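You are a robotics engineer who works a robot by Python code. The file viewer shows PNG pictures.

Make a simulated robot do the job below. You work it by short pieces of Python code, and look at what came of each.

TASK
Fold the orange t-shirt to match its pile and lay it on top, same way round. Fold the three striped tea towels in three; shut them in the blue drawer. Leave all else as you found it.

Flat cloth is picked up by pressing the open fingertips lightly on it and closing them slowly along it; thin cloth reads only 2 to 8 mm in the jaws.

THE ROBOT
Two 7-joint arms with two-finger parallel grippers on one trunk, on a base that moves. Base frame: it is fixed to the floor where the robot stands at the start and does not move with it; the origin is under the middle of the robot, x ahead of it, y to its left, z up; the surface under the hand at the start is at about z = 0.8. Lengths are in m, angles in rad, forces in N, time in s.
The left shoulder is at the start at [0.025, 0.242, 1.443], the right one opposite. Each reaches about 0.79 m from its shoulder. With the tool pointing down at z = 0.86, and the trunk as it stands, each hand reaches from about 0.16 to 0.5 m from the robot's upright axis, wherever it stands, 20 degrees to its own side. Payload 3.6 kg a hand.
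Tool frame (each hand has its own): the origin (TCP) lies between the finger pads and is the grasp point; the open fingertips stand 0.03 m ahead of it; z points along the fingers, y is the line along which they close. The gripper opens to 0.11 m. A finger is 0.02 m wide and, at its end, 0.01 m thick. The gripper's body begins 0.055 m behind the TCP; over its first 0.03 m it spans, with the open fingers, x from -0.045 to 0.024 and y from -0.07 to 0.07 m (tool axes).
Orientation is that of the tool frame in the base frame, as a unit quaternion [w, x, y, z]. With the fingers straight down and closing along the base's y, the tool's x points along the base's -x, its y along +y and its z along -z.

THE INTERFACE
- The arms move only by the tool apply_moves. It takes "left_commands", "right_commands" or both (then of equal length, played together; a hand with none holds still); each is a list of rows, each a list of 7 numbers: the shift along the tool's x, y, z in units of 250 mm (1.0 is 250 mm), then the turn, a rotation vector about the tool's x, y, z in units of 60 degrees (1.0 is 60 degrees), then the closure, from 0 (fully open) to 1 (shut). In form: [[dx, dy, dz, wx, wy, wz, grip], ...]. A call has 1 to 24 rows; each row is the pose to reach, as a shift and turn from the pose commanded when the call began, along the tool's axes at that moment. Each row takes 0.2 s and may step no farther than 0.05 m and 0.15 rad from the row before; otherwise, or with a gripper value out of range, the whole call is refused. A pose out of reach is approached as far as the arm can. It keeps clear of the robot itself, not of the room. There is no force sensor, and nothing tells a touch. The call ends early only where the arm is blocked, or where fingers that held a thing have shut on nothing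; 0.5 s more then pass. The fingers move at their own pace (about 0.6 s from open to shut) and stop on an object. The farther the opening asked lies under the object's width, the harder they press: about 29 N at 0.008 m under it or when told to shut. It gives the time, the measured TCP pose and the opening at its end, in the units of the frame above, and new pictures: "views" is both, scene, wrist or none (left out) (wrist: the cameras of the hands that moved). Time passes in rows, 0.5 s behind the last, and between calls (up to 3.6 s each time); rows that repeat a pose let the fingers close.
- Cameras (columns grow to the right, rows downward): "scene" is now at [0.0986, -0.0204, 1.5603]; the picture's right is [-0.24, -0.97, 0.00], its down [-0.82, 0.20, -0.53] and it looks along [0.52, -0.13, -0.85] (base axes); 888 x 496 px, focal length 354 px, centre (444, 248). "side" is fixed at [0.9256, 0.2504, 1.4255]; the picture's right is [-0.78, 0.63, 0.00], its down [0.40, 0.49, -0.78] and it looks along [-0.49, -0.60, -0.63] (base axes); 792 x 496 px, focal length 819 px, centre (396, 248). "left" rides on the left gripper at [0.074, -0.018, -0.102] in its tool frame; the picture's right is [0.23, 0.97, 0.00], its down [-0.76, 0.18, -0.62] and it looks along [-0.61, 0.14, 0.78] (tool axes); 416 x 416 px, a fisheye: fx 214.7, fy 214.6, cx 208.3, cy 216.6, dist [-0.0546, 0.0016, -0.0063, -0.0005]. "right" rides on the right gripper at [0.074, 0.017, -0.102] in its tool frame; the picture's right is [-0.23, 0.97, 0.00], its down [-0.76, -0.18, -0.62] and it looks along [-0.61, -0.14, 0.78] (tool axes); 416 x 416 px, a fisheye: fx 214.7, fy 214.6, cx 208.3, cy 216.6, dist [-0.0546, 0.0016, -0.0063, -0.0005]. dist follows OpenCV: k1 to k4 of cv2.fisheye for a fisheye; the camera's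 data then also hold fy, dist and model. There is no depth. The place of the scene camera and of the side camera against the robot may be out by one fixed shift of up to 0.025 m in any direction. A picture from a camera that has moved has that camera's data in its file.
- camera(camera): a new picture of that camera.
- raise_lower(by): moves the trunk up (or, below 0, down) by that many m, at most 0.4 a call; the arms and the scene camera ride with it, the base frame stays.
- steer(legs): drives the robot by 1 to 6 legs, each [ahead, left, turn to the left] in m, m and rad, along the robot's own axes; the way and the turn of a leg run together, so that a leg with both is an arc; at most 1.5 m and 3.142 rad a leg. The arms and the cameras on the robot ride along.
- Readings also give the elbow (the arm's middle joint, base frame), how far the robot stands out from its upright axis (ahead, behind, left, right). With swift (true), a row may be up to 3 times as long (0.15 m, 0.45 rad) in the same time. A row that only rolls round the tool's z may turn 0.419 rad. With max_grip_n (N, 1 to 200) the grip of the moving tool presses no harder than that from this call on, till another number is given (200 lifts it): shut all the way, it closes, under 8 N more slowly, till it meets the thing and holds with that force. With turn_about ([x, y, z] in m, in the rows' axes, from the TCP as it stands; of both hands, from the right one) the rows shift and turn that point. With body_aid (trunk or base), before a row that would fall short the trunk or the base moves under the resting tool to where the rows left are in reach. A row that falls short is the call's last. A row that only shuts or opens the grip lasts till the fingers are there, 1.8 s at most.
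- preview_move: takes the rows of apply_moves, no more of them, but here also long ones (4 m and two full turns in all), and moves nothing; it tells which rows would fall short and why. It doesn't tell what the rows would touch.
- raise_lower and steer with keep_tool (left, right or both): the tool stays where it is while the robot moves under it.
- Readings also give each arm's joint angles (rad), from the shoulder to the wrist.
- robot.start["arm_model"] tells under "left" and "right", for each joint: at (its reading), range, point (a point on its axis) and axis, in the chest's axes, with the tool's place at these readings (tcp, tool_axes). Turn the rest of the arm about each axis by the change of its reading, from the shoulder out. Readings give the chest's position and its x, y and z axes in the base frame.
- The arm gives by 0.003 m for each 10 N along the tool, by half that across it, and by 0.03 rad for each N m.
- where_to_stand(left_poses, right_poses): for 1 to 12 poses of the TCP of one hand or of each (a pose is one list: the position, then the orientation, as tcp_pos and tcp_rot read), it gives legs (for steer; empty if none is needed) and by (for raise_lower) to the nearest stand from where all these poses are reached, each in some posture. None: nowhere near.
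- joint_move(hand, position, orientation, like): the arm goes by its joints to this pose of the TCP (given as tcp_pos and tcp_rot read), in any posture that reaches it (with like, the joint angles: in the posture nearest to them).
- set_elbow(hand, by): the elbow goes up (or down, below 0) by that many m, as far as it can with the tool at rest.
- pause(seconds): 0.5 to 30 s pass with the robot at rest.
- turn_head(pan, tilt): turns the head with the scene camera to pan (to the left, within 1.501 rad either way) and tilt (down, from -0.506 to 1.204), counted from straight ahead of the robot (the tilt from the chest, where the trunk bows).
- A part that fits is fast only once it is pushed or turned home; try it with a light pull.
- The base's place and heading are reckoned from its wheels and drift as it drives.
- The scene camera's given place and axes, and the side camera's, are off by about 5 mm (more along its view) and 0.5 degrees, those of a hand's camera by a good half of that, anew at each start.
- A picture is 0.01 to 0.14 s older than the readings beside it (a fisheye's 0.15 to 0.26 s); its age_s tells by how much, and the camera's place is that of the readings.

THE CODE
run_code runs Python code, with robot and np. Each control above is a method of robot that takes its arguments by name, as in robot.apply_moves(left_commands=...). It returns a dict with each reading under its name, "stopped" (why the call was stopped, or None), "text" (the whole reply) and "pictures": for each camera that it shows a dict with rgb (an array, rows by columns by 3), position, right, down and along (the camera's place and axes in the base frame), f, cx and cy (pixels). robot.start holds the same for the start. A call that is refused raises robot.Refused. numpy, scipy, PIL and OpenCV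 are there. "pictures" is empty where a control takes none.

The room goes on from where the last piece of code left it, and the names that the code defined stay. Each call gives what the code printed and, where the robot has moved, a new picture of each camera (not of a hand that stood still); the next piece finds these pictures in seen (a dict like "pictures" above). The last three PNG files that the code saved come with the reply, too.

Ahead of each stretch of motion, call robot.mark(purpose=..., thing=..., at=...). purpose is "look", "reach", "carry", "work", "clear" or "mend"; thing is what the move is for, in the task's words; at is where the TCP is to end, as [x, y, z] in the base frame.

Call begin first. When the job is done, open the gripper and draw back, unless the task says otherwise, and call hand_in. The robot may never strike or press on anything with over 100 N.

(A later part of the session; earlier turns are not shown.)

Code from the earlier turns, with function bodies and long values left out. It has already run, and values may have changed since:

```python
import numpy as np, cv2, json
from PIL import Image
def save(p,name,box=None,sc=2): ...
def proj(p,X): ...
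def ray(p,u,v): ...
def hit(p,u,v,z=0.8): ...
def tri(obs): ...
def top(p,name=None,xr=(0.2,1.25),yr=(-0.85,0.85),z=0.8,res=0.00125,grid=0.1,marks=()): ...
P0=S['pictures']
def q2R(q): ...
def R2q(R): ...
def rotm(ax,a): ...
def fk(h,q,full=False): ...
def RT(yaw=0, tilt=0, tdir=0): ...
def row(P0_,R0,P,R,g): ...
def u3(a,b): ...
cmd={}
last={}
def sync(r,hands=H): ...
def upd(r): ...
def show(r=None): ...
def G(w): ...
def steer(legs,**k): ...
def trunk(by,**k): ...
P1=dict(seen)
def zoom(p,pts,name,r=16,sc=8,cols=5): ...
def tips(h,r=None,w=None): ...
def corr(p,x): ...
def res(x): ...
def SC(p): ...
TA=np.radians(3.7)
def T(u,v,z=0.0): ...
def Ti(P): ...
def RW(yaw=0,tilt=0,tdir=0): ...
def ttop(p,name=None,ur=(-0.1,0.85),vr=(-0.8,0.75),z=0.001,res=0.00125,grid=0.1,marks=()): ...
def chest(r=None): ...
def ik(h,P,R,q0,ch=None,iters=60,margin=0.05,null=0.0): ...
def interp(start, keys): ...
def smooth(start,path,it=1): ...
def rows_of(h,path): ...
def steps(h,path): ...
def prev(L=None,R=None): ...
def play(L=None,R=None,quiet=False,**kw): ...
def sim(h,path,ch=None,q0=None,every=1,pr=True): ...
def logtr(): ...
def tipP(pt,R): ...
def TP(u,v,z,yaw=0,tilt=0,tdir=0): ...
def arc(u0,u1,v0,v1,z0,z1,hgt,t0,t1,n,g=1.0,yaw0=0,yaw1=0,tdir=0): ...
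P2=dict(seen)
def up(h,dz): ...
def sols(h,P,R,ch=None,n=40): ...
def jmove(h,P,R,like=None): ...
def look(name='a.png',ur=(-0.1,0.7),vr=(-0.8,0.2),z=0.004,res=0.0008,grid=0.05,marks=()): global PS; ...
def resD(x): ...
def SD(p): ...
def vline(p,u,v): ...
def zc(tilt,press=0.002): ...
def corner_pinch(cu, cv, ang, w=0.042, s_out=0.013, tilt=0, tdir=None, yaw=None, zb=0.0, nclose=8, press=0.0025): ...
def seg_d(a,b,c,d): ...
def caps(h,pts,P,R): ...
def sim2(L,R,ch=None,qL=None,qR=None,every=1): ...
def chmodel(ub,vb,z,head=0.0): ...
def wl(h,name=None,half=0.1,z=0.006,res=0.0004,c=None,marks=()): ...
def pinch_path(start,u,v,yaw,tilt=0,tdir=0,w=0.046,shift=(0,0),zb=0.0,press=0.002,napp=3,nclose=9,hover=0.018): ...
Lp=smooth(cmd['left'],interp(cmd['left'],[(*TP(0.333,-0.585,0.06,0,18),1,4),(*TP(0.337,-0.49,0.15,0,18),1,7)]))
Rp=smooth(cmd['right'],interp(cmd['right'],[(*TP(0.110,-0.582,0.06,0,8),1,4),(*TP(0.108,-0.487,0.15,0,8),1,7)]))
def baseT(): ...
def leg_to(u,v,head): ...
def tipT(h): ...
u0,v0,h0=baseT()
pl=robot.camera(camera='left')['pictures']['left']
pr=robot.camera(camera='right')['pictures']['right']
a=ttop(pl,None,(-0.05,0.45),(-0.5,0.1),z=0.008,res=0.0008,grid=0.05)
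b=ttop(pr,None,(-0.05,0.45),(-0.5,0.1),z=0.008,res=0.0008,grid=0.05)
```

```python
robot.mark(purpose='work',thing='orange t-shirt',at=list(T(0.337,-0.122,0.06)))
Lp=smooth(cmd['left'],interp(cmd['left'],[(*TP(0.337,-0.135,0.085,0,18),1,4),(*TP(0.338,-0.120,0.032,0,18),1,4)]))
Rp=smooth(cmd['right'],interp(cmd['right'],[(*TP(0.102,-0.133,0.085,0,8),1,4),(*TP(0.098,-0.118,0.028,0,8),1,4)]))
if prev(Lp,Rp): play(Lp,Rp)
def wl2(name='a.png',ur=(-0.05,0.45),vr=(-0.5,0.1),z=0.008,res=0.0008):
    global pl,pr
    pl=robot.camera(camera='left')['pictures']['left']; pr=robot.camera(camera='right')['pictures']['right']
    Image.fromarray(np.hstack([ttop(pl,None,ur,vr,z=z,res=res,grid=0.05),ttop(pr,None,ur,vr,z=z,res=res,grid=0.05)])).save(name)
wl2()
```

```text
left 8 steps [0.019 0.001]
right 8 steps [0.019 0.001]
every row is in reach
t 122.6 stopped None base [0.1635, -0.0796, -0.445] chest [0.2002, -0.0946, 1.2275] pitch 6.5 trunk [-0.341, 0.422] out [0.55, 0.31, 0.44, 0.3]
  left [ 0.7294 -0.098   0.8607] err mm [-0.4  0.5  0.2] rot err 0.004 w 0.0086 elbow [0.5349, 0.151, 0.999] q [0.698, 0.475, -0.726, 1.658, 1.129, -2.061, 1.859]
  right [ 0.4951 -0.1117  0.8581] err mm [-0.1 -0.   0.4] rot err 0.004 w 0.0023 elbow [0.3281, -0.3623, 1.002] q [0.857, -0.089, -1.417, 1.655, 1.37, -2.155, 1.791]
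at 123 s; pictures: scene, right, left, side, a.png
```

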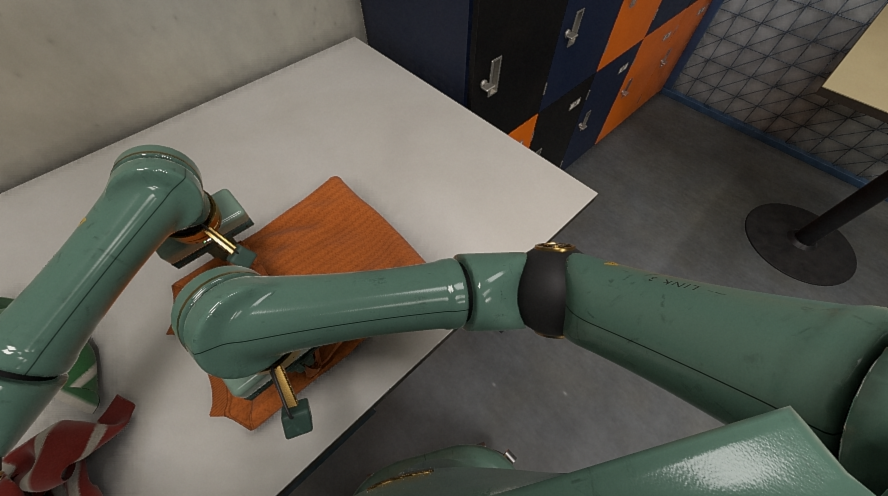

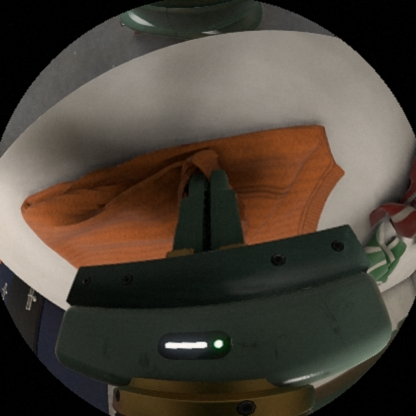

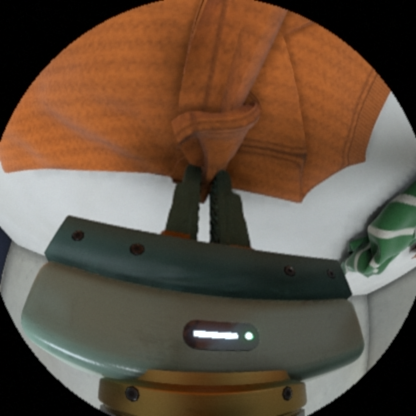

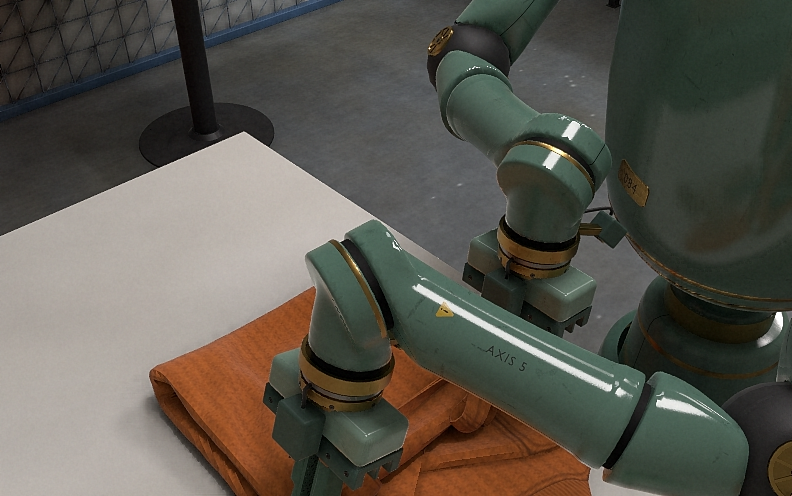

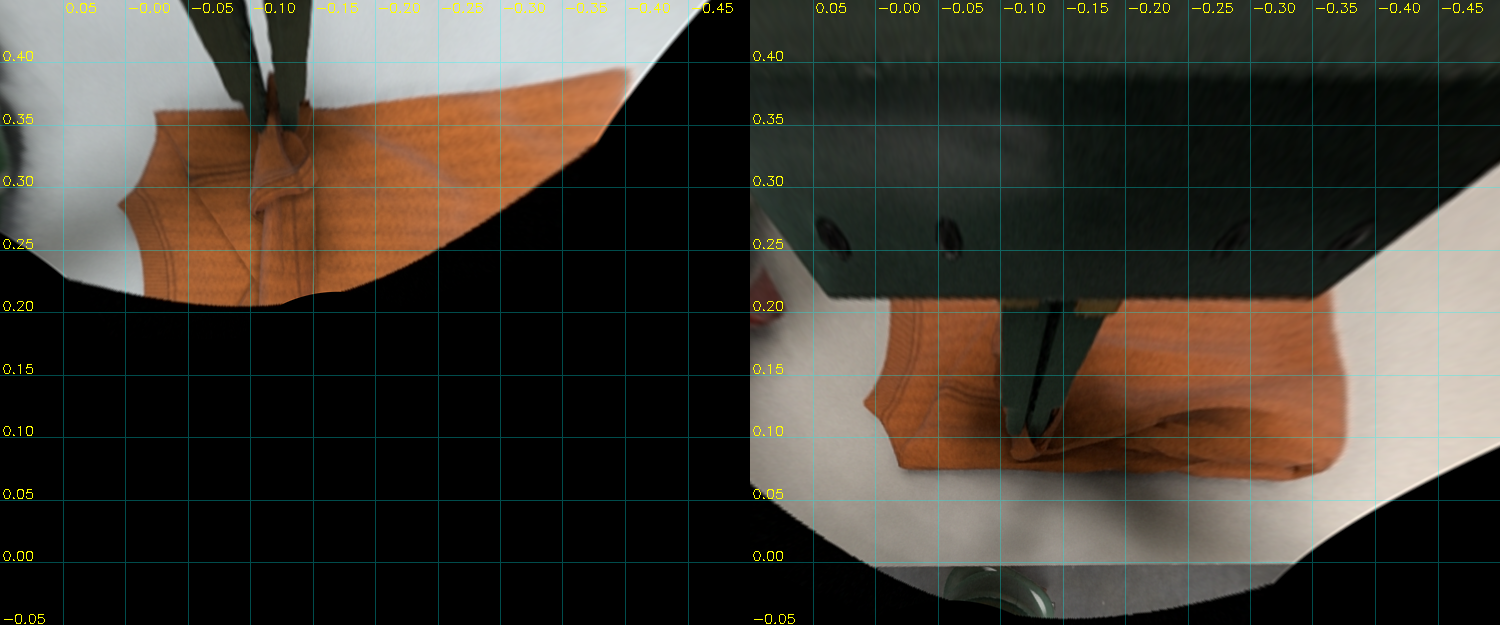

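```python
robot.mark(purpose='clear',thing='orange t-shirt',at=list(T(0.33,-0.10,0.13)))
Lp=interp(cmd['left'],[(*TP(0.336,-0.112,0.026,0,18),G(0.026),3),(*TP(0.333,-0.045,0.022,0,18),None,6),(*TP(0.333,-0.04,0.06,0,18),G(0.035),3)])
Rp=interp(cmd['right'],[(*TP(0.10,-0.112,0.022,0,8),G(0.02),3),(*TP(0.108,-0.045,0.019,0,8),None,6),(*TP(0.108,-0.045,0.06,0,8),G(0.035),3)])
Lp+=smooth(Lp[-1],interp(Lp[-1],[(*TP(0.333,-0.15,0.11,0,18),G(0.05),4),(*TP(0.333,-0.31,0.10,0,18),G(0.06),5)]))
Rp+=smooth(Rp[-1],interp(Rp[-1],[(*TP(0.108,-0.15,0.11,0,8),G(0.05),4),(*TP(0.108,-0.31,0.10,0,8),G(0.06),5)]))
sim2(Lp,Rp,every=4)
if prev(Lp,Rp): play(Lp,Rp); wl2(z=0.015); look('b.png',ur=(-0.05,0.5),vr=(-0.75,0.2),z=0.012)
```

```text
0 L [ 0.7  0.5 -0.7  1.7  1.1 -2.1  1.9] e0.000 [0.15 0.14 0.2 ] R [ 0.9 -0.1 -1.4  1.6  1.4 -2.1  1.8] e0.000 [-0.09 -0.36  0.2 ] gap 0.076
4 L [ 0.7  0.6 -0.7  1.7  1.1 -2.   1.9] e0.000 [0.15 0.17 0.2 ] R [ 0.9 -0.2 -1.5  1.6  1.4 -2.   1.8] e0.000 [-0.07 -0.34  0.22] gap 0.069
8 L [ 0.6  0.7 -0.7  1.8  1.2 -1.9  1.8] e0.000 [0.15 0.22 0.21] R [ 0.9 -0.3 -1.6  1.4  1.3 -2.   1.8] e0.000 [-0.06 -0.3   0.23] gap 0.062
12 L [ 0.7  0.7 -0.8  1.9  1.4 -2.1  2. ] e0.000 [0.17 0.2  0.23] R [ 1.1 -0.2 -1.5  1.6  1.6 -2.1  1.9] e0.000 [-0.04 -0.34  0.26] gap 0.062
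16 L [ 1.   0.4 -1.   1.6  1.4 -2.2  2.1] e0.000 [0.2  0.1  0.26] R [ 1.3  0.1 -1.5  1.8  1.7 -2.   1.9] e0.000 [-0.05 -0.44  0.3 ] gap 0.062
20 L [ 1.2  0.  -1.1  1.   1.3 -2.   2. ] e0.000 [ 0.18 -0.03  0.3 ] R [ 1.2  0.4 -1.4  1.9  1.7 -1.9  1.5] e0.000 [-0.12 -0.52  0.3 ] gap 0.062
left 21 steps [0.032 0.   ]
right 21 steps [0.032 0.   ]
every row is in reach
t 127.5 stopped None base [0.1635, -0.0795, -0.445] chest [0.2005, -0.0941, 1.2273] pitch 6.5 trunk [-0.341, 0.422] out [0.64, 0.31, 0.31, 0.38]
  left [ 0.7372 -0.2876  0.9288] err mm [0.1 0.9 0.3] rot err 0.006 w 0.0607 elbow [0.5569, -0.0312, 1.0782] q [1.133, -0.021, -0.895, 1.018, 1.112, -2.04, 1.908]
  right [ 0.5177 -0.3031  0.9298] err mm [ 0.1 -0.4  0.1] rot err 0.006 w 0.0611 elbow [0.286, -0.4868, 1.0242] q [0.913, 0.323, -1.044, 1.916, 1.702, -2.361, 1.599]
at 128 s; pictures: scene, right, left, side, a.png, b.png
```

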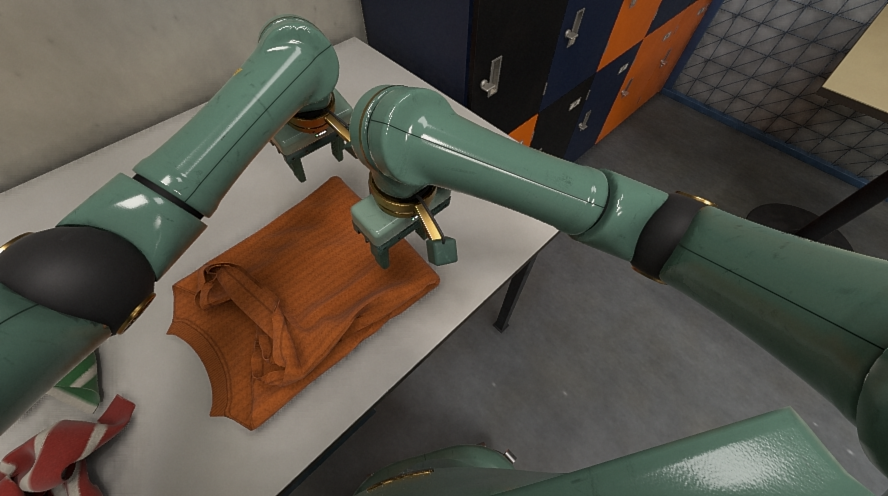

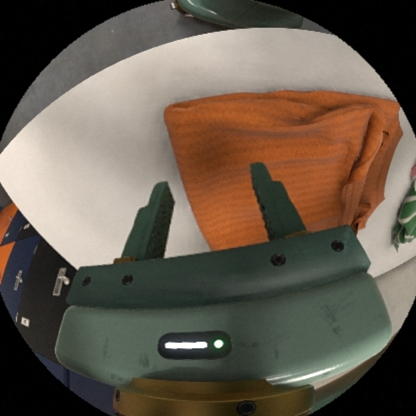

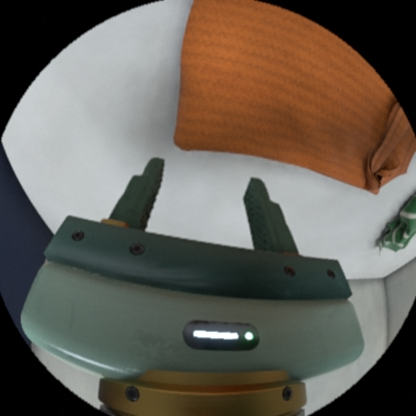

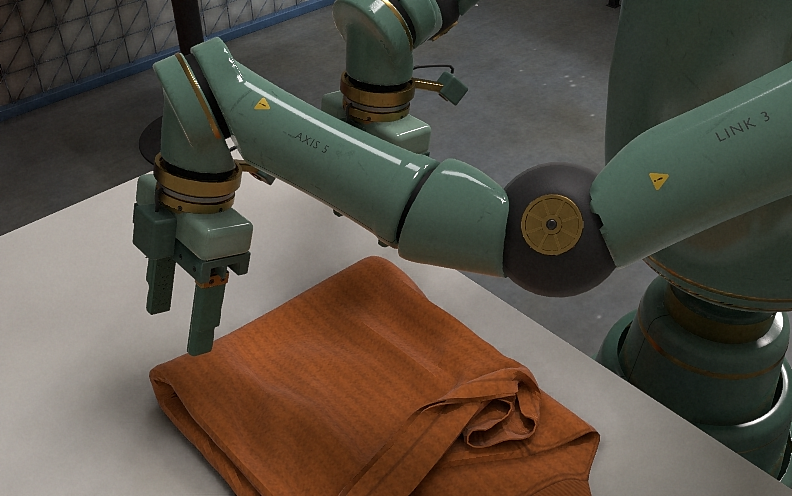

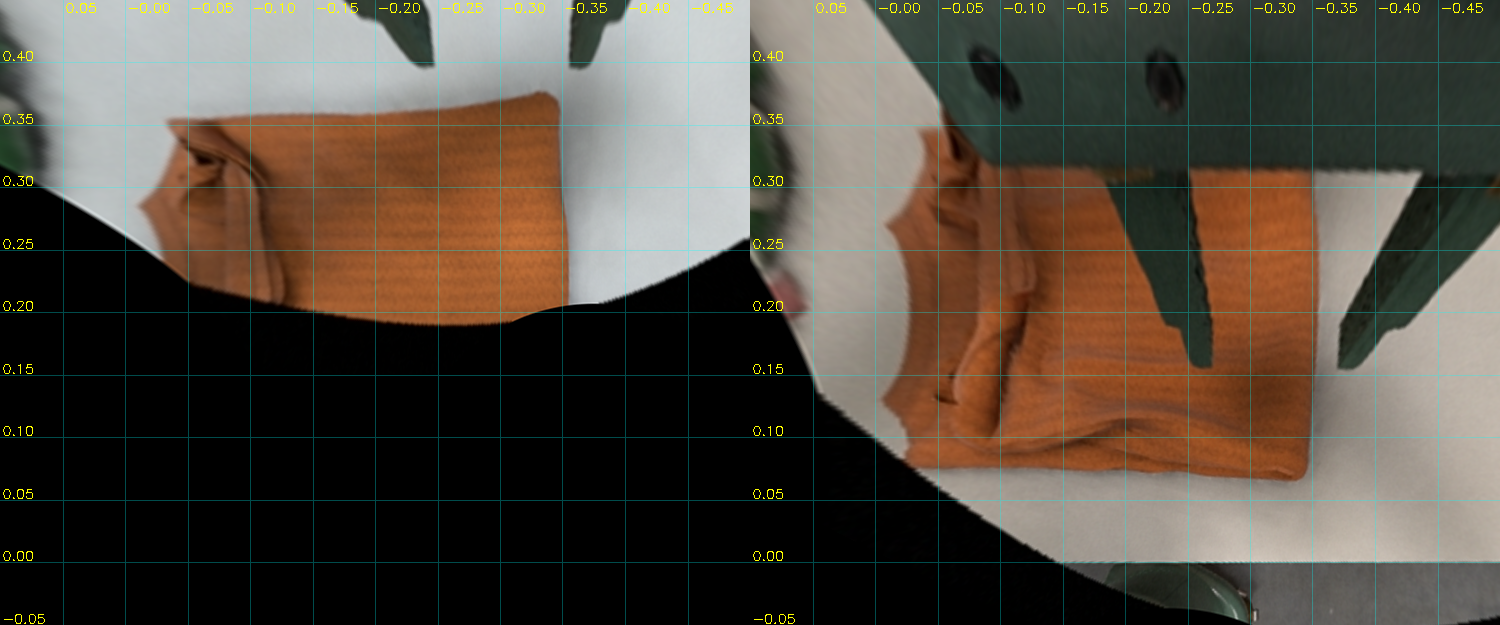

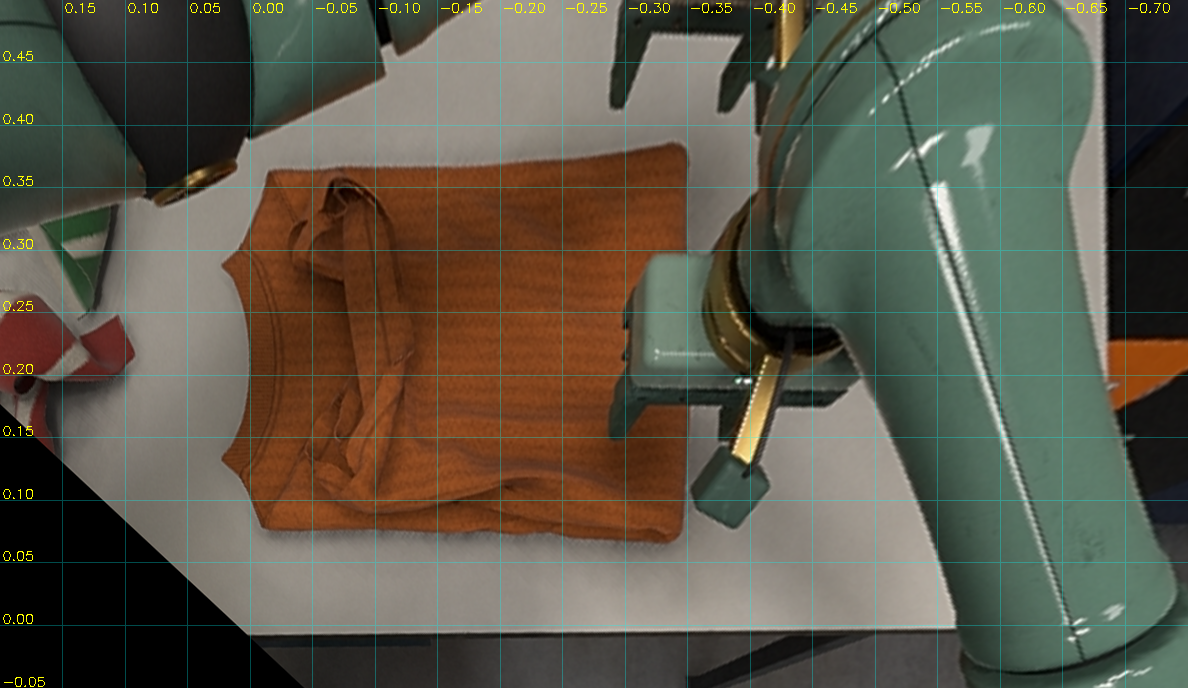

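```python
robot.mark(purpose='work',thing='orange t-shirt',at=list(T(0.22,-0.01,0.05)))
Lp=smooth(cmd['left'],interp(cmd['left'],[(*TP(0.27,-0.17,0.08,-55,5),G(0.10),7),(*TP(0.225,-0.165,0.04,-90,0),G(0.10),5),(*TP(0.222,-0.145,0.023,-90,0),None,2),(*TP(0.222,-0.07,0.021,-90,0),None,5),(*TP(0.222,-0.015,0.015,-90,0),None,4),(*TP(0.222,0.0,0.045,-90,0),None,2),(*TP(0.24,-0.03,0.10,-75,0),G(0.08),3),(*TP(0.333,-0.30,0.10,0,18),G(0.06),10)]))
Rp=interp(cmd['right'],[(*TP(0.105,-0.345,0.09,0,8),None,7)])
sim2(Lp,Rp,every=4)
if prev(Lp,Rp): play(Lp[:24],Rp,quiet=True); play(Lp[24:],None); wl2(z=0.015); look('b.png',ur=(-0.05,0.5),vr=(-0.75,0.2),z=0.012)
```

```text
0 L [ 1.1  0.1 -0.9  1.2  1.2 -2.1  1.8] e0.000 [ 0.17 -0.02  0.26] R [ 0.9  0.4 -1.1  1.9  1.7 -2.3  1.6] e0.000 [-0.14 -0.49  0.23] gap 0.055
4 L [ 1.   0.4 -1.   1.5  1.6 -2.2  1.5] e0.000 [0.19 0.07 0.25] R [ 1.   0.4 -1.2  1.9  1.7 -2.1  1.5] e0.000 [-0.15 -0.51  0.25] gap 0.095
8 L [ 1.   0.5 -1.1  1.7  1.7 -2.1  1. ] e0.000 [0.2  0.12 0.25] R [ 1.1  0.5 -1.2  1.9  1.7 -2.   1.4] e0.000 [-0.15 -0.52  0.27] gap 0.098
12 L [ 1.   0.5 -1.2  1.7  1.6 -2.   0.7] e0.000 [0.19 0.13 0.25] R [ 1.1  0.5 -1.3  1.9  1.7 -2.   1.4] e0.000 [-0.15 -0.53  0.28] gap 0.113
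16 L [ 0.9  0.7 -1.2  1.9  1.6 -1.9  0.6] e0.000 [0.19 0.19 0.25] R [ 1.1  0.5 -1.3  1.9  1.7 -1.9  1.4] e0.000 [-0.14 -0.53  0.28] gap 0.160
20 L [ 0.8  0.9 -1.2  2.   1.6 -1.8  0.5] e0.000 [0.18 0.24 0.27] R [ 1.2  0.5 -1.4  1.9  1.7 -1.9  1.4] e0.000 [-0.14 -0.54  0.29] gap 0.208
24 L [ 0.8  1.  -1.1  2.1  1.6 -1.8  0.5] e0.000 [0.18 0.28 0.3 ] R [ 1.2  0.5 -1.4  1.9  1.7 -1.9  1.4] e0.000 [-0.14 -0.54  0.3 ] gap 0.244
28 L [ 1.1  0.9 -1.2  2.   1.8 -2.   1. ] e0.000 [0.21 0.23 0.32] R [ 1.2  0.5 -1.4  1.9  1.7 -1.9  1.4] e0.000 [-0.14 -0.54  0.3 ] gap 0.187
32 L [ 1.2  0.6 -1.3  1.7  1.7 -1.9  1.5] e0.000 [0.23 0.13 0.31] R [ 1.2  0.5 -1.4  1.9  1.7 -1.8  1.4] e0.000 [-0.14 -0.54  0.31] gap 0.117
36 L [ 1.3  0.2 -1.3  1.3  1.5 -1.9  2. ] e0.000 [0.21 0.02 0.32] R [ 1.3  0.5 -1.4  1.9  1.7 -1.8  1.4] e0.000 [-0.14 -0.54  0.31] gap 0.073
37 L [ 1.3  0.1 -1.3  1.1  1.4 -1.8  2. ] e0.000 [ 0.2  -0.02  0.32] R [ 1.3  0.5 -1.4  1.9  1.7 -1.8  1.4] e0.000 [-0.14 -0.54  0.31] gap 0.067
left 38 steps [0.028 0.141]
right 38 steps [0.005 0.   ]
every row is in reach
t 136.0 stopped None base [0.1634, -0.0796, -0.445] chest [0.2001, -0.0948, 1.2279] pitch 6.5 trunk [-0.341, 0.422] out [0.64, 0.31, 0.31, 0.41]
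  left [ 0.7361 -0.2785  0.9289] err mm [-0.3 -0.   0.4] rot err 0.005 w 0.0601 elbow [0.565, -0.0172, 1.078] q [1.138, 0.033, -0.951, 1.082, 1.182, -2.047, 1.957]
  right [ 0.517  -0.3385  0.9195] err mm [ 0.1 -0.7 -0.2] rot err 0.006 w 0.0611 elbow [0.266, -0.5022, 1.0212] q [0.871, 0.389, -0.983, 1.902, 1.655, -2.307, 1.463]
at 136 s; pictures: scene, right, left, side, a.png, b.png
```

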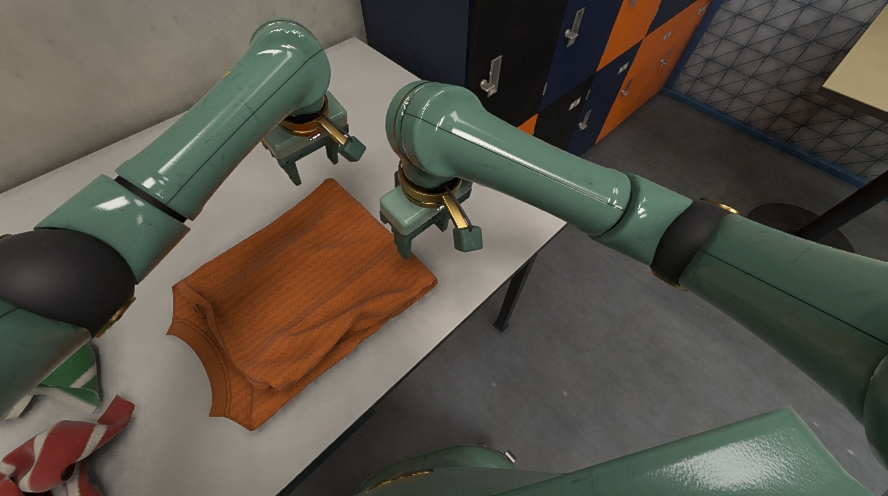

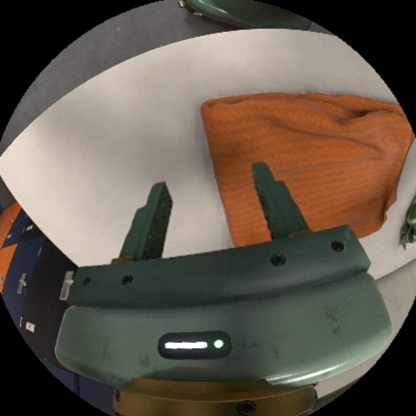

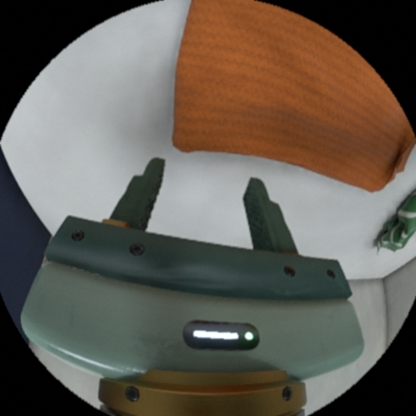

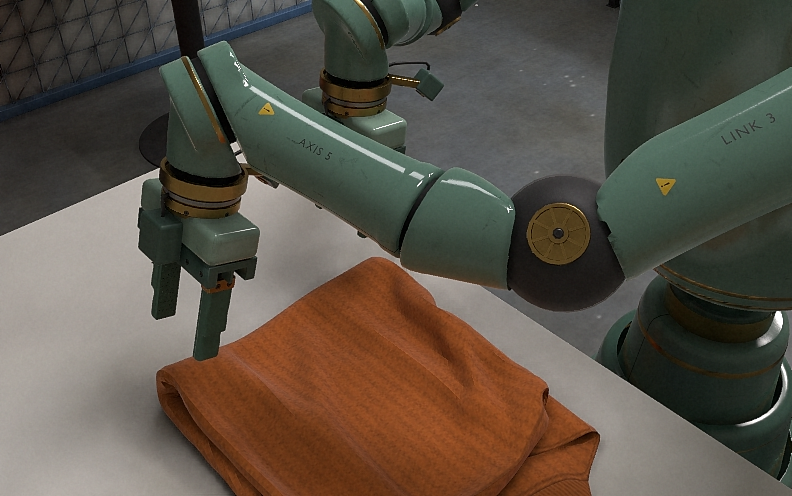

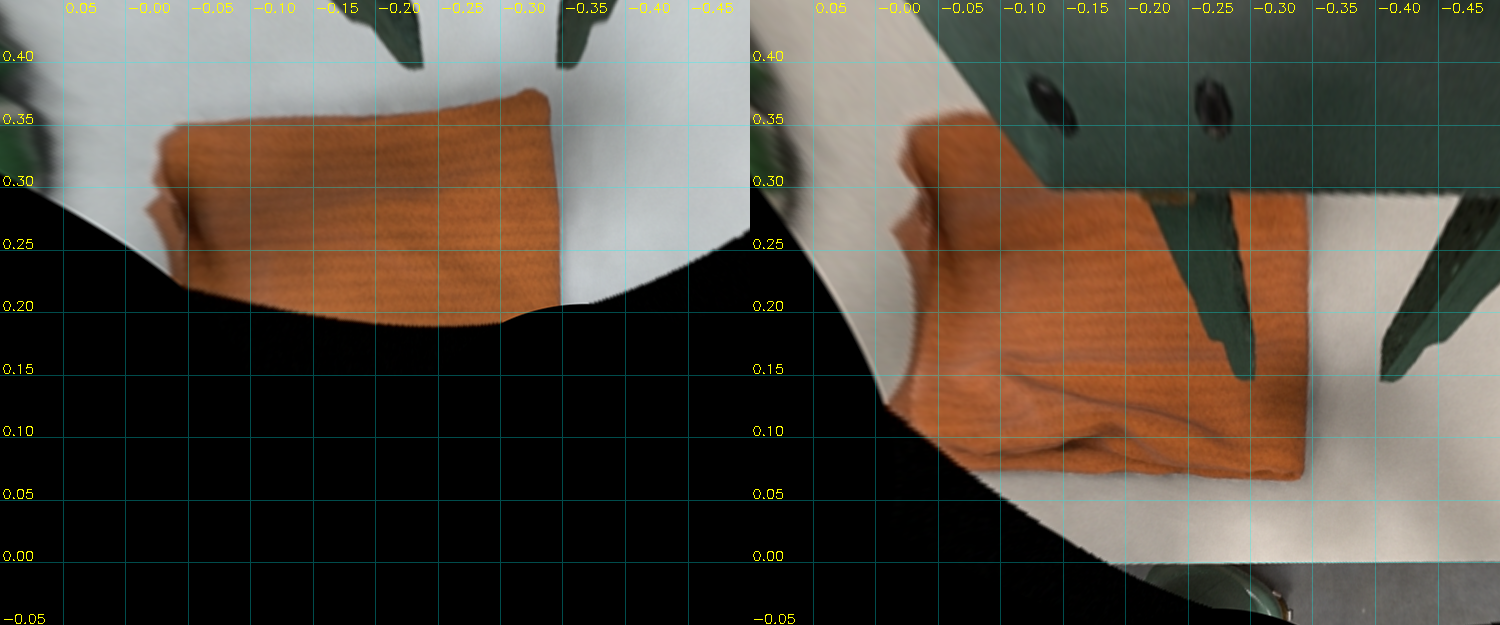

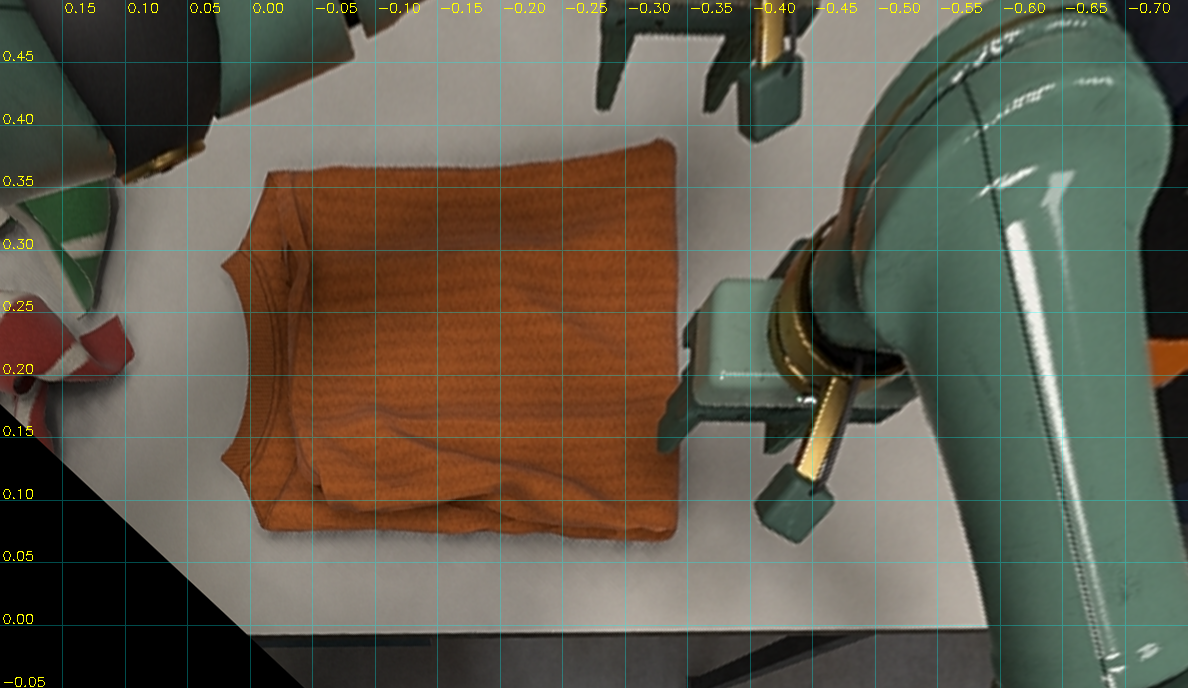

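```python
ims=[ttop(p,None,(-1.1,0.2),(-0.3,0.9),z=-0.8,res=0.0025,grid=0.1) for p in(P0['left'],P1['left'],P2['left'])]
Image.fromarray(np.hstack(ims)).save('a.png')
save(P1['left'],'b.png',(280,0,416,150),6)
```

```text
at 136 s; pictures: a.png, b.png
```

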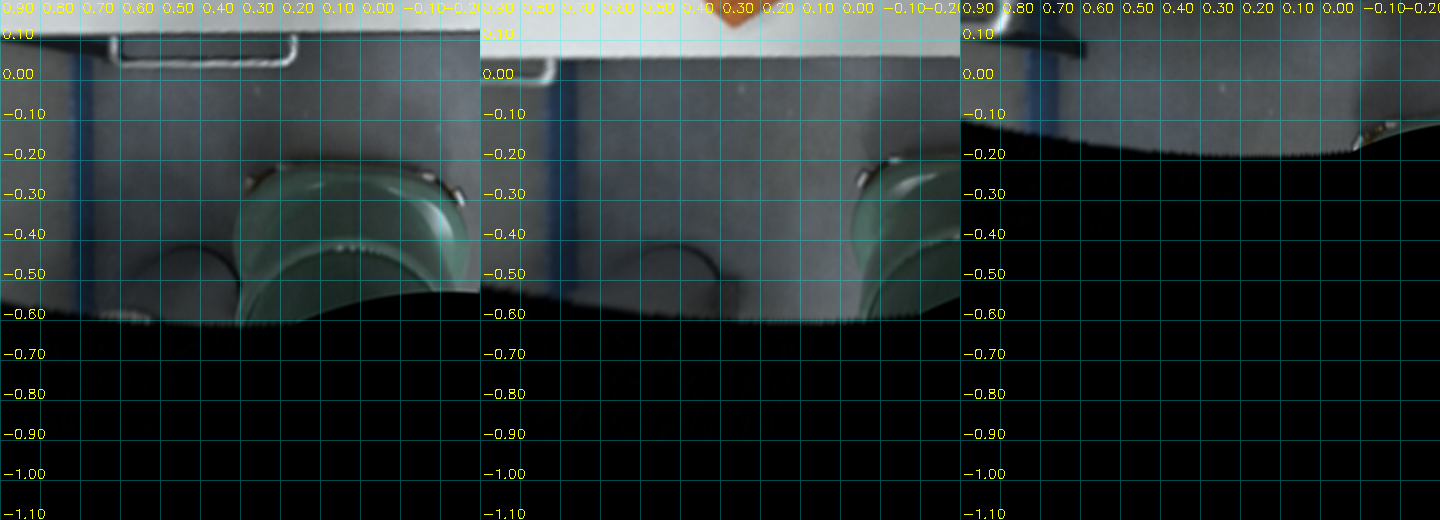

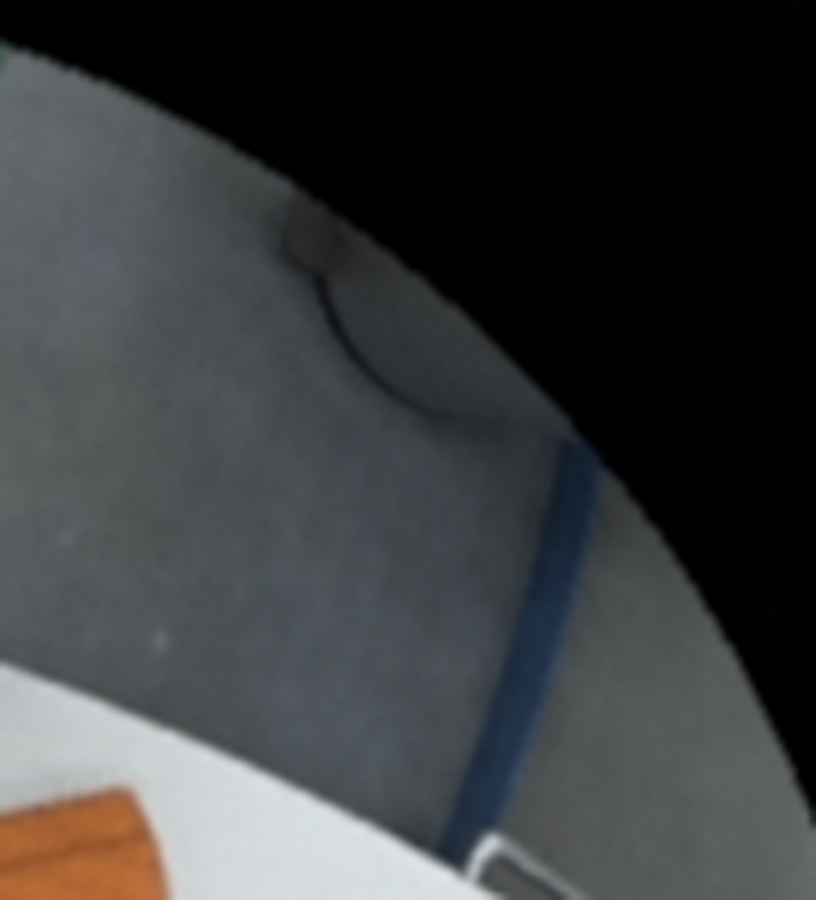

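```python
UV=np.array([np.cos(TA),np.sin(TA),0]); VV=np.array([-np.sin(TA),np.cos(TA),0]); ZZ=np.array([0,0,1.])
def two(cu,cv,z,phi,beta,sep,tl=25,tr=20,gl=1.0,gr=1.0):
    # phi: azimuth (table) of the line right->left hand; beta: fingers leaned toward phi-90
    a=np.radians(phi); d=np.cos(a)*UV+np.sin(a)*VV; out=[]
    for s,t,g in((1,tl,gl),(-1,tr,gr)):
        R=rotm(d,-np.radians(beta))@RW(phi,t,phi)
        out.append((tipP(T(cu,cv,z)+s*d*sep/2,R),R,g))
    return out
print(two(0,0,0,90,60,0.22)[0][1][:,2])
def twopath(keys,**k):
    ps=[two(*x,**k) for x in keys]; return [p[0] for p in ps],[p[1] for p in ps]
print('lift'); L,R=twopath([(0.22,-0.31,0,0,0,.22),(0.22,-0.28,0.1,0,15,.22),(0.23,-0.24,0.2,5,30,.22)]); qL,qR=sim2(L,R)
ch=chmodel(-0.235,-0.065,1.40,-29)
print('hang'); L,R=twopath([(0.23,-0.24,0.372,5,30,.22),(0.26,-0.24,0.43,20,48,.22),(0.30,-0.24,0.49,36,65,.22)]); qL,qR=sim2(L,R,ch,qL,qR)
ch=chmodel(-0.22,0.15,1.40,25)
print('over pile'); L,R=twopath([(0.32,0.42,0.49,90,65,.22),(0.42,0.49,0.47,90,70,.22)]); qL,qR=sim2(L,R,ch,qL,qR)
ch=chmodel(-0.22,0.15,1.29,25)
print('lay'); L,R=twopath([(0.42,0.49,0.36,90,70,.22),(0.33,0.49,0.28,90,60,.22),(0.23,0.49,0.18,90,50,.22),(0.11,0.49,0.05,90,40,.22),(0.04,0.49,0.04,90,40,.22)]); qL,qR=sim2(L,R,ch,qL,qR)
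```

```text
[ 0.75597703  0.47238784 -0.45315389]
lift
0 L [ 1.1 -0.  -1.1  0.8  0.9 -1.6  1.9] e0.000 [ 0.14 -0.04  0.25] R [ 0.5  0.3 -0.9  1.9  1.  -1.9  1.1] e0.000 [-0.22 -0.44  0.15] gap 0.066
1 L [ 1.   0.3 -0.9  1.5  1.  -1.8  2. ] e0.000 [0.18 0.05 0.24] R [ 0.9  0.2 -1.2  2.   1.4 -2.5  1.8] e0.000 [-0.13 -0.45  0.21] gap 0.066
2 L [ 0.9  0.5 -0.7  1.9  1.2 -1.9  2.2] e0.000 [0.19 0.11 0.24] R [ 1.6  0.  -1.6  2.   2.  -2.6  2.2] e0.000 [-0.02 -0.44  0.39] gap 0.066
hang
0 L [ 0.9  0.4 -0.8  1.8  1.1 -1.8  2.1] e0.000 [0.17 0.12 0.43] R [ 1.5  0.  -1.6  1.9  1.9 -2.4  2.1] e0.000 [-0.04 -0.43  0.57] gap 0.066
1 L [ 0.8  0.5 -0.6  1.9  0.9 -1.7  2.3] e0.000 [0.16 0.14 0.41] R [ 1.7  0.1 -1.7  2.   1.8 -2.4  1.8] e0.000 [-0.04 -0.43  0.62] gap 0.066
2 L [ 0.7  0.4 -0.5  2.   0.6 -1.7  2.5] e0.000 [0.14 0.13 0.39] R [ 1.6  0.2 -1.6  2.   1.2 -2.3  1.2] e0.000 [-0.06 -0.47  0.6 ] gap 0.066
over pile
0 L [ 0.8  0.1 -0.6  1.7  0.4 -1.6  2.5] e0.000 [-0.08  0.51  0.4 ] R [ 1.6  0.5 -1.6  2.   1.  -1.9  0.8] e0.000 [ 0.22 -0.04  0.59] gap 0.066
1 L [ 1.1  0.1 -0.7  1.1  0.2 -1.   2.4] e0.000 [-0.05  0.52  0.46] R [ 1.5  0.3 -1.7  1.5  0.7 -1.5  0.6] e0.000 [0.22 0.02 0.58] gap 0.066
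lay
0 L [ 1.   0.1 -0.6  1.2  0.2 -1.1  2.4] e0.000 [-0.04  0.52  0.33] R [ 1.6  0.3 -1.6  1.6  0.7 -1.6  0.6] e0.000 [0.23 0.02 0.46] gap 0.066
1 L [ 0.8  0.2 -0.5  1.6  0.3 -1.3  2.3] e0.000 [-0.11  0.53  0.27] R [ 1.4  0.3 -1.6  1.7  0.8 -1.8  0.8] e0.000 [0.22 0.03 0.41] gap 0.066
2 L [ 0.4  0.4 -0.5  1.8  0.3 -1.4  2.3] e0.000 [-0.2   0.53  0.22] R [ 1.2  0.2 -1.7  1.8  0.8 -1.9  1. ] e0.000 [0.19 0.04 0.35] gap 0.066
3 L [ 0.1  0.5 -0.5  1.9  0.2 -1.3  2.3] e0.000 [-0.31  0.53  0.21] R [ 0.9  0.  -1.8  1.6  0.6 -1.9  1.2] e0.000 [0.13 0.07 0.28] gap 0.066
4 L [-0.1  0.6 -0.4  2.   0.1 -1.2  2.3] e0.000 [-0.38  0.52  0.22] R [ 0.8 -0.1 -1.8  1.6  0.6 -2.   1.3] e0.000 [0.08 0.08 0.25] gap 0.066
at 136 s; pictures: none, as the robot has not moved
```

```python
robot.mark(purpose='reach',thing='orange t-shirt',at=list(T(0.335,-0.315,0.035)))
SEP=0.223
def tw(cu,cv,z,phi,beta,g=1.0,sep=None): return two(cu,cv,z,phi,beta,sep or SEP,gl=g,gr=g)
def twi(keys,sm=0,starts=None):
    # keys: (pair,n)
    st=starts or (cmd['left'],cmd['right'])
    out=[interp(st[i],[(*k[0][i],k[1]) for k in keys]) for i in(0,1)]
    return [smooth(st[i],out[i],sm) for i in(0,1)] if sm else out
g0=G(0.05)
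Lp,Rp=twi([(tw(0.2235,-0.330,0.05,0,-5,g0),3),(tw(0.2235,-0.330,0.02,0,-5,g0),2),(tw(0.2235,-0.330,0.007,0,-5,g0),3),(tw(0.2235,-0.330,0.007,0,-5,g0),1),(tw(0.2235,-0.313,0.007,0,-5,1.0),10),(tw(0.2235,-0.313,0.007,0,-5,1.0),1)])
if prev(Lp,Rp): play(Lp,Rp)
```

```text
left 20 steps [0.02 0.05]
right 20 steps [0.015 0.076]
every row is in reach
t 140.4 stopped None base [0.1635, -0.0796, -0.445] chest [0.1984, -0.0948, 1.228] pitch 6.4 trunk [-0.341, 0.422] out [0.64, 0.31, 0.3, 0.4]
  left [ 0.7348 -0.2975  0.8393] err mm [-1.2 -3.6  5.2] rot err 0.008 w 0.0083 elbow [0.5299, -0.063, 1.0731] q [1.121, -0.141, -1.129, 0.667, 0.876, -1.641, 1.798]
  right [ 0.5151 -0.3086  0.8374] err mm [-0.8 -0.4  2.3] rot err 0.007 w 0.0076 elbow [0.2009, -0.465, 0.962] q [0.548, 0.37, -0.915, 1.892, 1.051, -1.794, 1.063]
at 140 s; pictures: scene, right, left, side
```

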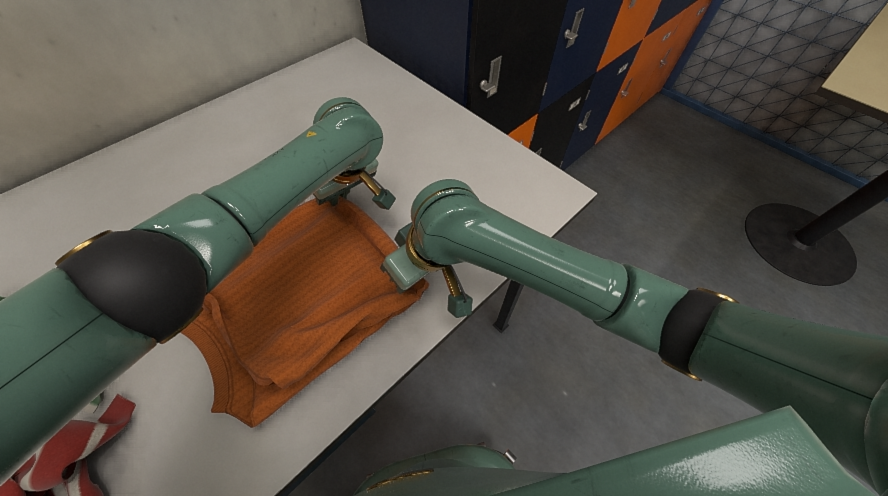

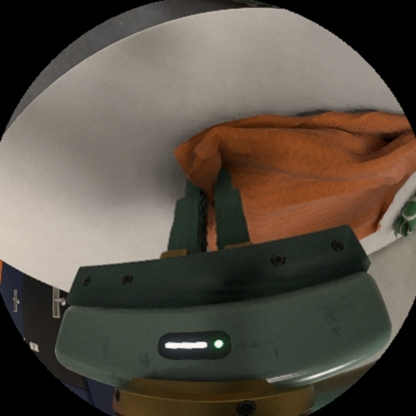

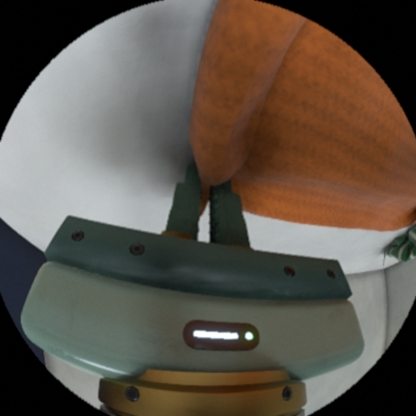

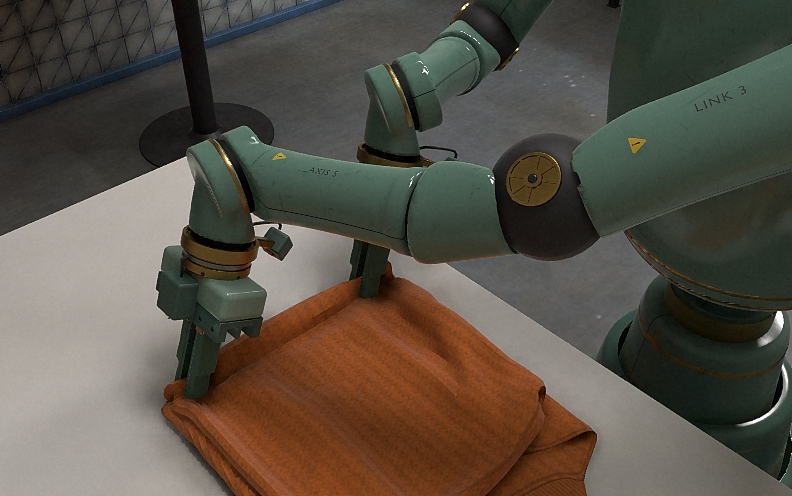

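```python
robot.mark(purpose='carry',thing='orange t-shirt',at=list(T(0.09,0.6,0.06)))
Lp,Rp=twi([(tw(0.2235,-0.305,0.04,0,0),3),(tw(0.225,-0.265,0.12,0,12),5),(tw(0.23,-0.22,0.19,5,25),5)],1)
sim2(Lp,Rp,every=6)
if prev(Lp,Rp) and play(Lp,Rp):
    r=trunk(0.175); logtr(); print(tipT('left'),tipT('right'))
```

```text
0 L [ 1.1 -0.1 -1.1  0.8  0.9 -1.7  1.8] e0.000 [ 0.14 -0.06  0.27] R [ 0.6  0.4 -0.9  1.9  1.1 -1.9  1.1] e0.000 [-0.22 -0.45  0.16] gap 0.069
6 L [ 1.   0.2 -1.   1.4  1.1 -1.9  2. ] e0.000 [0.18 0.04 0.25] R [ 0.9  0.2 -1.2  2.   1.4 -2.4  1.7] e0.000 [-0.13 -0.46  0.21] gap 0.069
12 L [ 0.9  0.5 -0.8  1.9  1.2 -2.   2.2] e0.000 [0.19 0.12 0.25] R [ 1.7  0.  -1.7  2.   1.9 -2.3  2.1] e0.000 [-0.02 -0.43  0.42] gap 0.069
left 13 steps [0.018 0.049]
right 13 steps [0.018 0.049]
every row is in reach
t 143.5 stopped None base [0.1635, -0.0796, -0.445] chest [0.1999, -0.0946, 1.2276] pitch 6.5 trunk [-0.341, 0.422] out [0.59, 0.31, 0.45, 0.3]
  left [ 0.7332 -0.1786  1.0142] err mm [-0.5 -0.2 -0.4] rot err 0.006 w 0.0073 elbow [0.5808, 0.1358, 1.05] q [0.944, 0.501, -0.777, 1.885, 1.225, -1.984, 2.206]
  right [ 0.5156 -0.2114  1.0156] err mm [ 0.  -0.1  0.1] rot err 0.004 w 0.0073 elbow [0.398, -0.4331, 1.1609] q [1.477, 0.021, -1.576, 2.004, 1.962, -2.581, 2.234]
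t 146.2 stopped None base [0.1635, -0.0796, -0.445] chest [0.1715, -0.0809, 1.4022] pitch 1.4 trunk [-0.516, 0.247] out [0.59, 0.31, 0.43, 0.3]
  left [ 0.7343 -0.179   1.1881] err mm [0. 0. 0.] rot err 0.0 w 0.0073 elbow [0.5519, 0.1291, 1.2247] q [0.871, 0.431, -0.735, 1.74, 1.157, -1.916, 2.077]
  right [ 0.516  -0.212   1.1895] err mm [0. 0. 0.] rot err 0.0 w 0.0073 elbow [0.3709, -0.392, 1.492] q [1.927, -0.07, -2.002, 1.918, 1.785, -1.646, 1.854]
TR [1.402 0.008 1.375]
[ 0.34171475 -0.21096591  0.3634978 ] [ 0.11928057 -0.23028486  0.36387964]
at 146 s; pictures: scene, right, left, side
```

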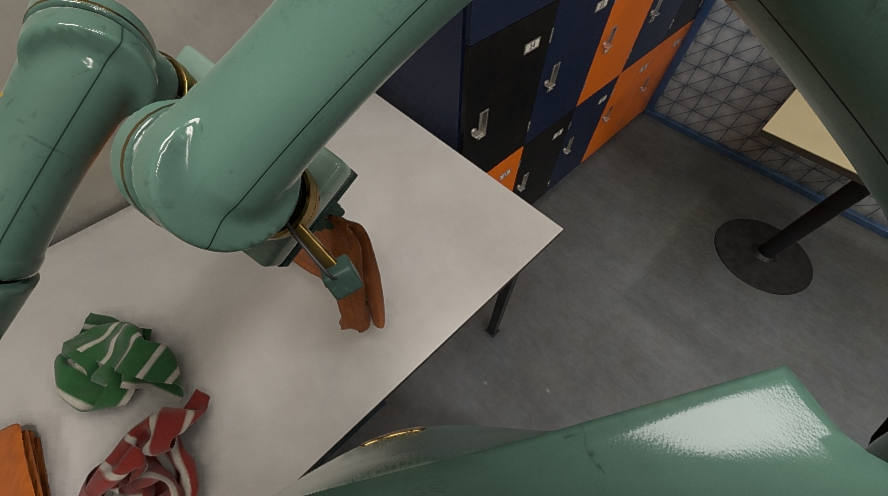

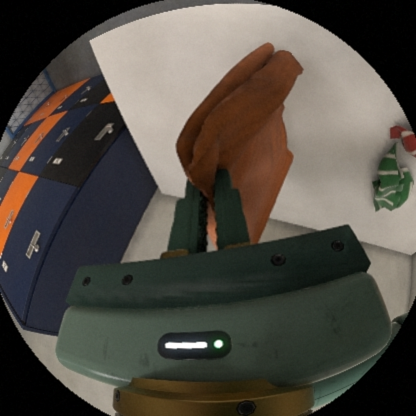

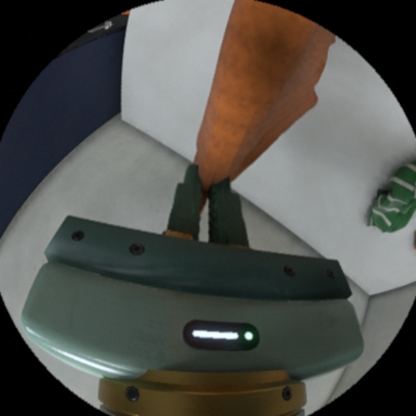

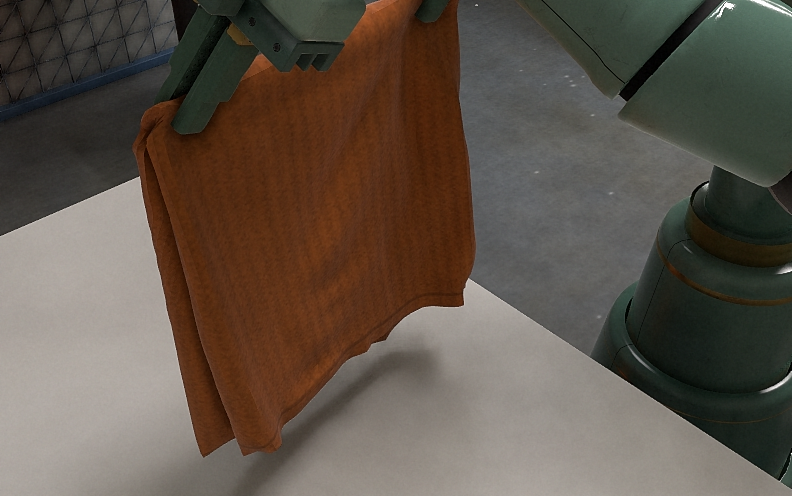

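```python
Lp,Rp=twi([(tw(0.25,-0.23,0.42,20,42),6),(tw(0.27,-0.25,0.465,36,58),6)],1)
sim2(Lp,Rp,every=6)
ok=prev(Lp,Rp) and play(Lp,Rp)
```

```text
0 L [ 0.9  0.4 -0.7  1.8  1.1 -1.9  2.1] e0.000 [0.17 0.12 0.42] R [ 1.9 -0.1 -2.   1.9  1.8 -1.7  1.8] e0.000 [-0.05 -0.39  0.69] gap 0.067
6 L [ 0.7  0.4 -0.5  1.9  0.9 -1.9  2.3] e0.000 [0.15 0.12 0.4 ] R [ 1.9  0.  -1.9  2.   1.6 -1.9  1.6] e0.000 [-0.06 -0.42  0.69] gap 0.067
11 L [ 0.6  0.2 -0.4  2.   0.5 -1.9  2.4] e0.000 [0.1  0.08 0.36] R [ 1.9  0.2 -1.9  2.1  1.3 -1.9  1.3] e0.000 [-0.09 -0.47  0.68] gap 0.069
left 12 steps [0.01  0.066]
right 12 steps [0.011 0.067]
every row is in reach
t 149.8 stopped None base [0.1635, -0.0796, -0.445] chest [0.1708, -0.081, 1.4027] pitch 1.3 trunk [-0.516, 0.247] out [0.58, 0.31, 0.42, 0.33]
  left [ 0.7401 -0.1519  1.2808] err mm [-0.8 -0.7  1.4] rot err 0.003 w 0.0069 elbow [0.53, 0.1339, 1.1982] q [0.742, 0.403, -0.588, 2.033, 0.675, -1.897, 2.646]
  right [ 0.5696 -0.2905  1.2816] err mm [-1.   0.9  1.7] rot err 0.011 w 0.0073 elbow [0.335, -0.444, 1.53] q [2.058, 0.127, -2.08, 2.093, 1.319, -1.752, 1.361]
at 150 s; pictures: scene, right, left, side
```

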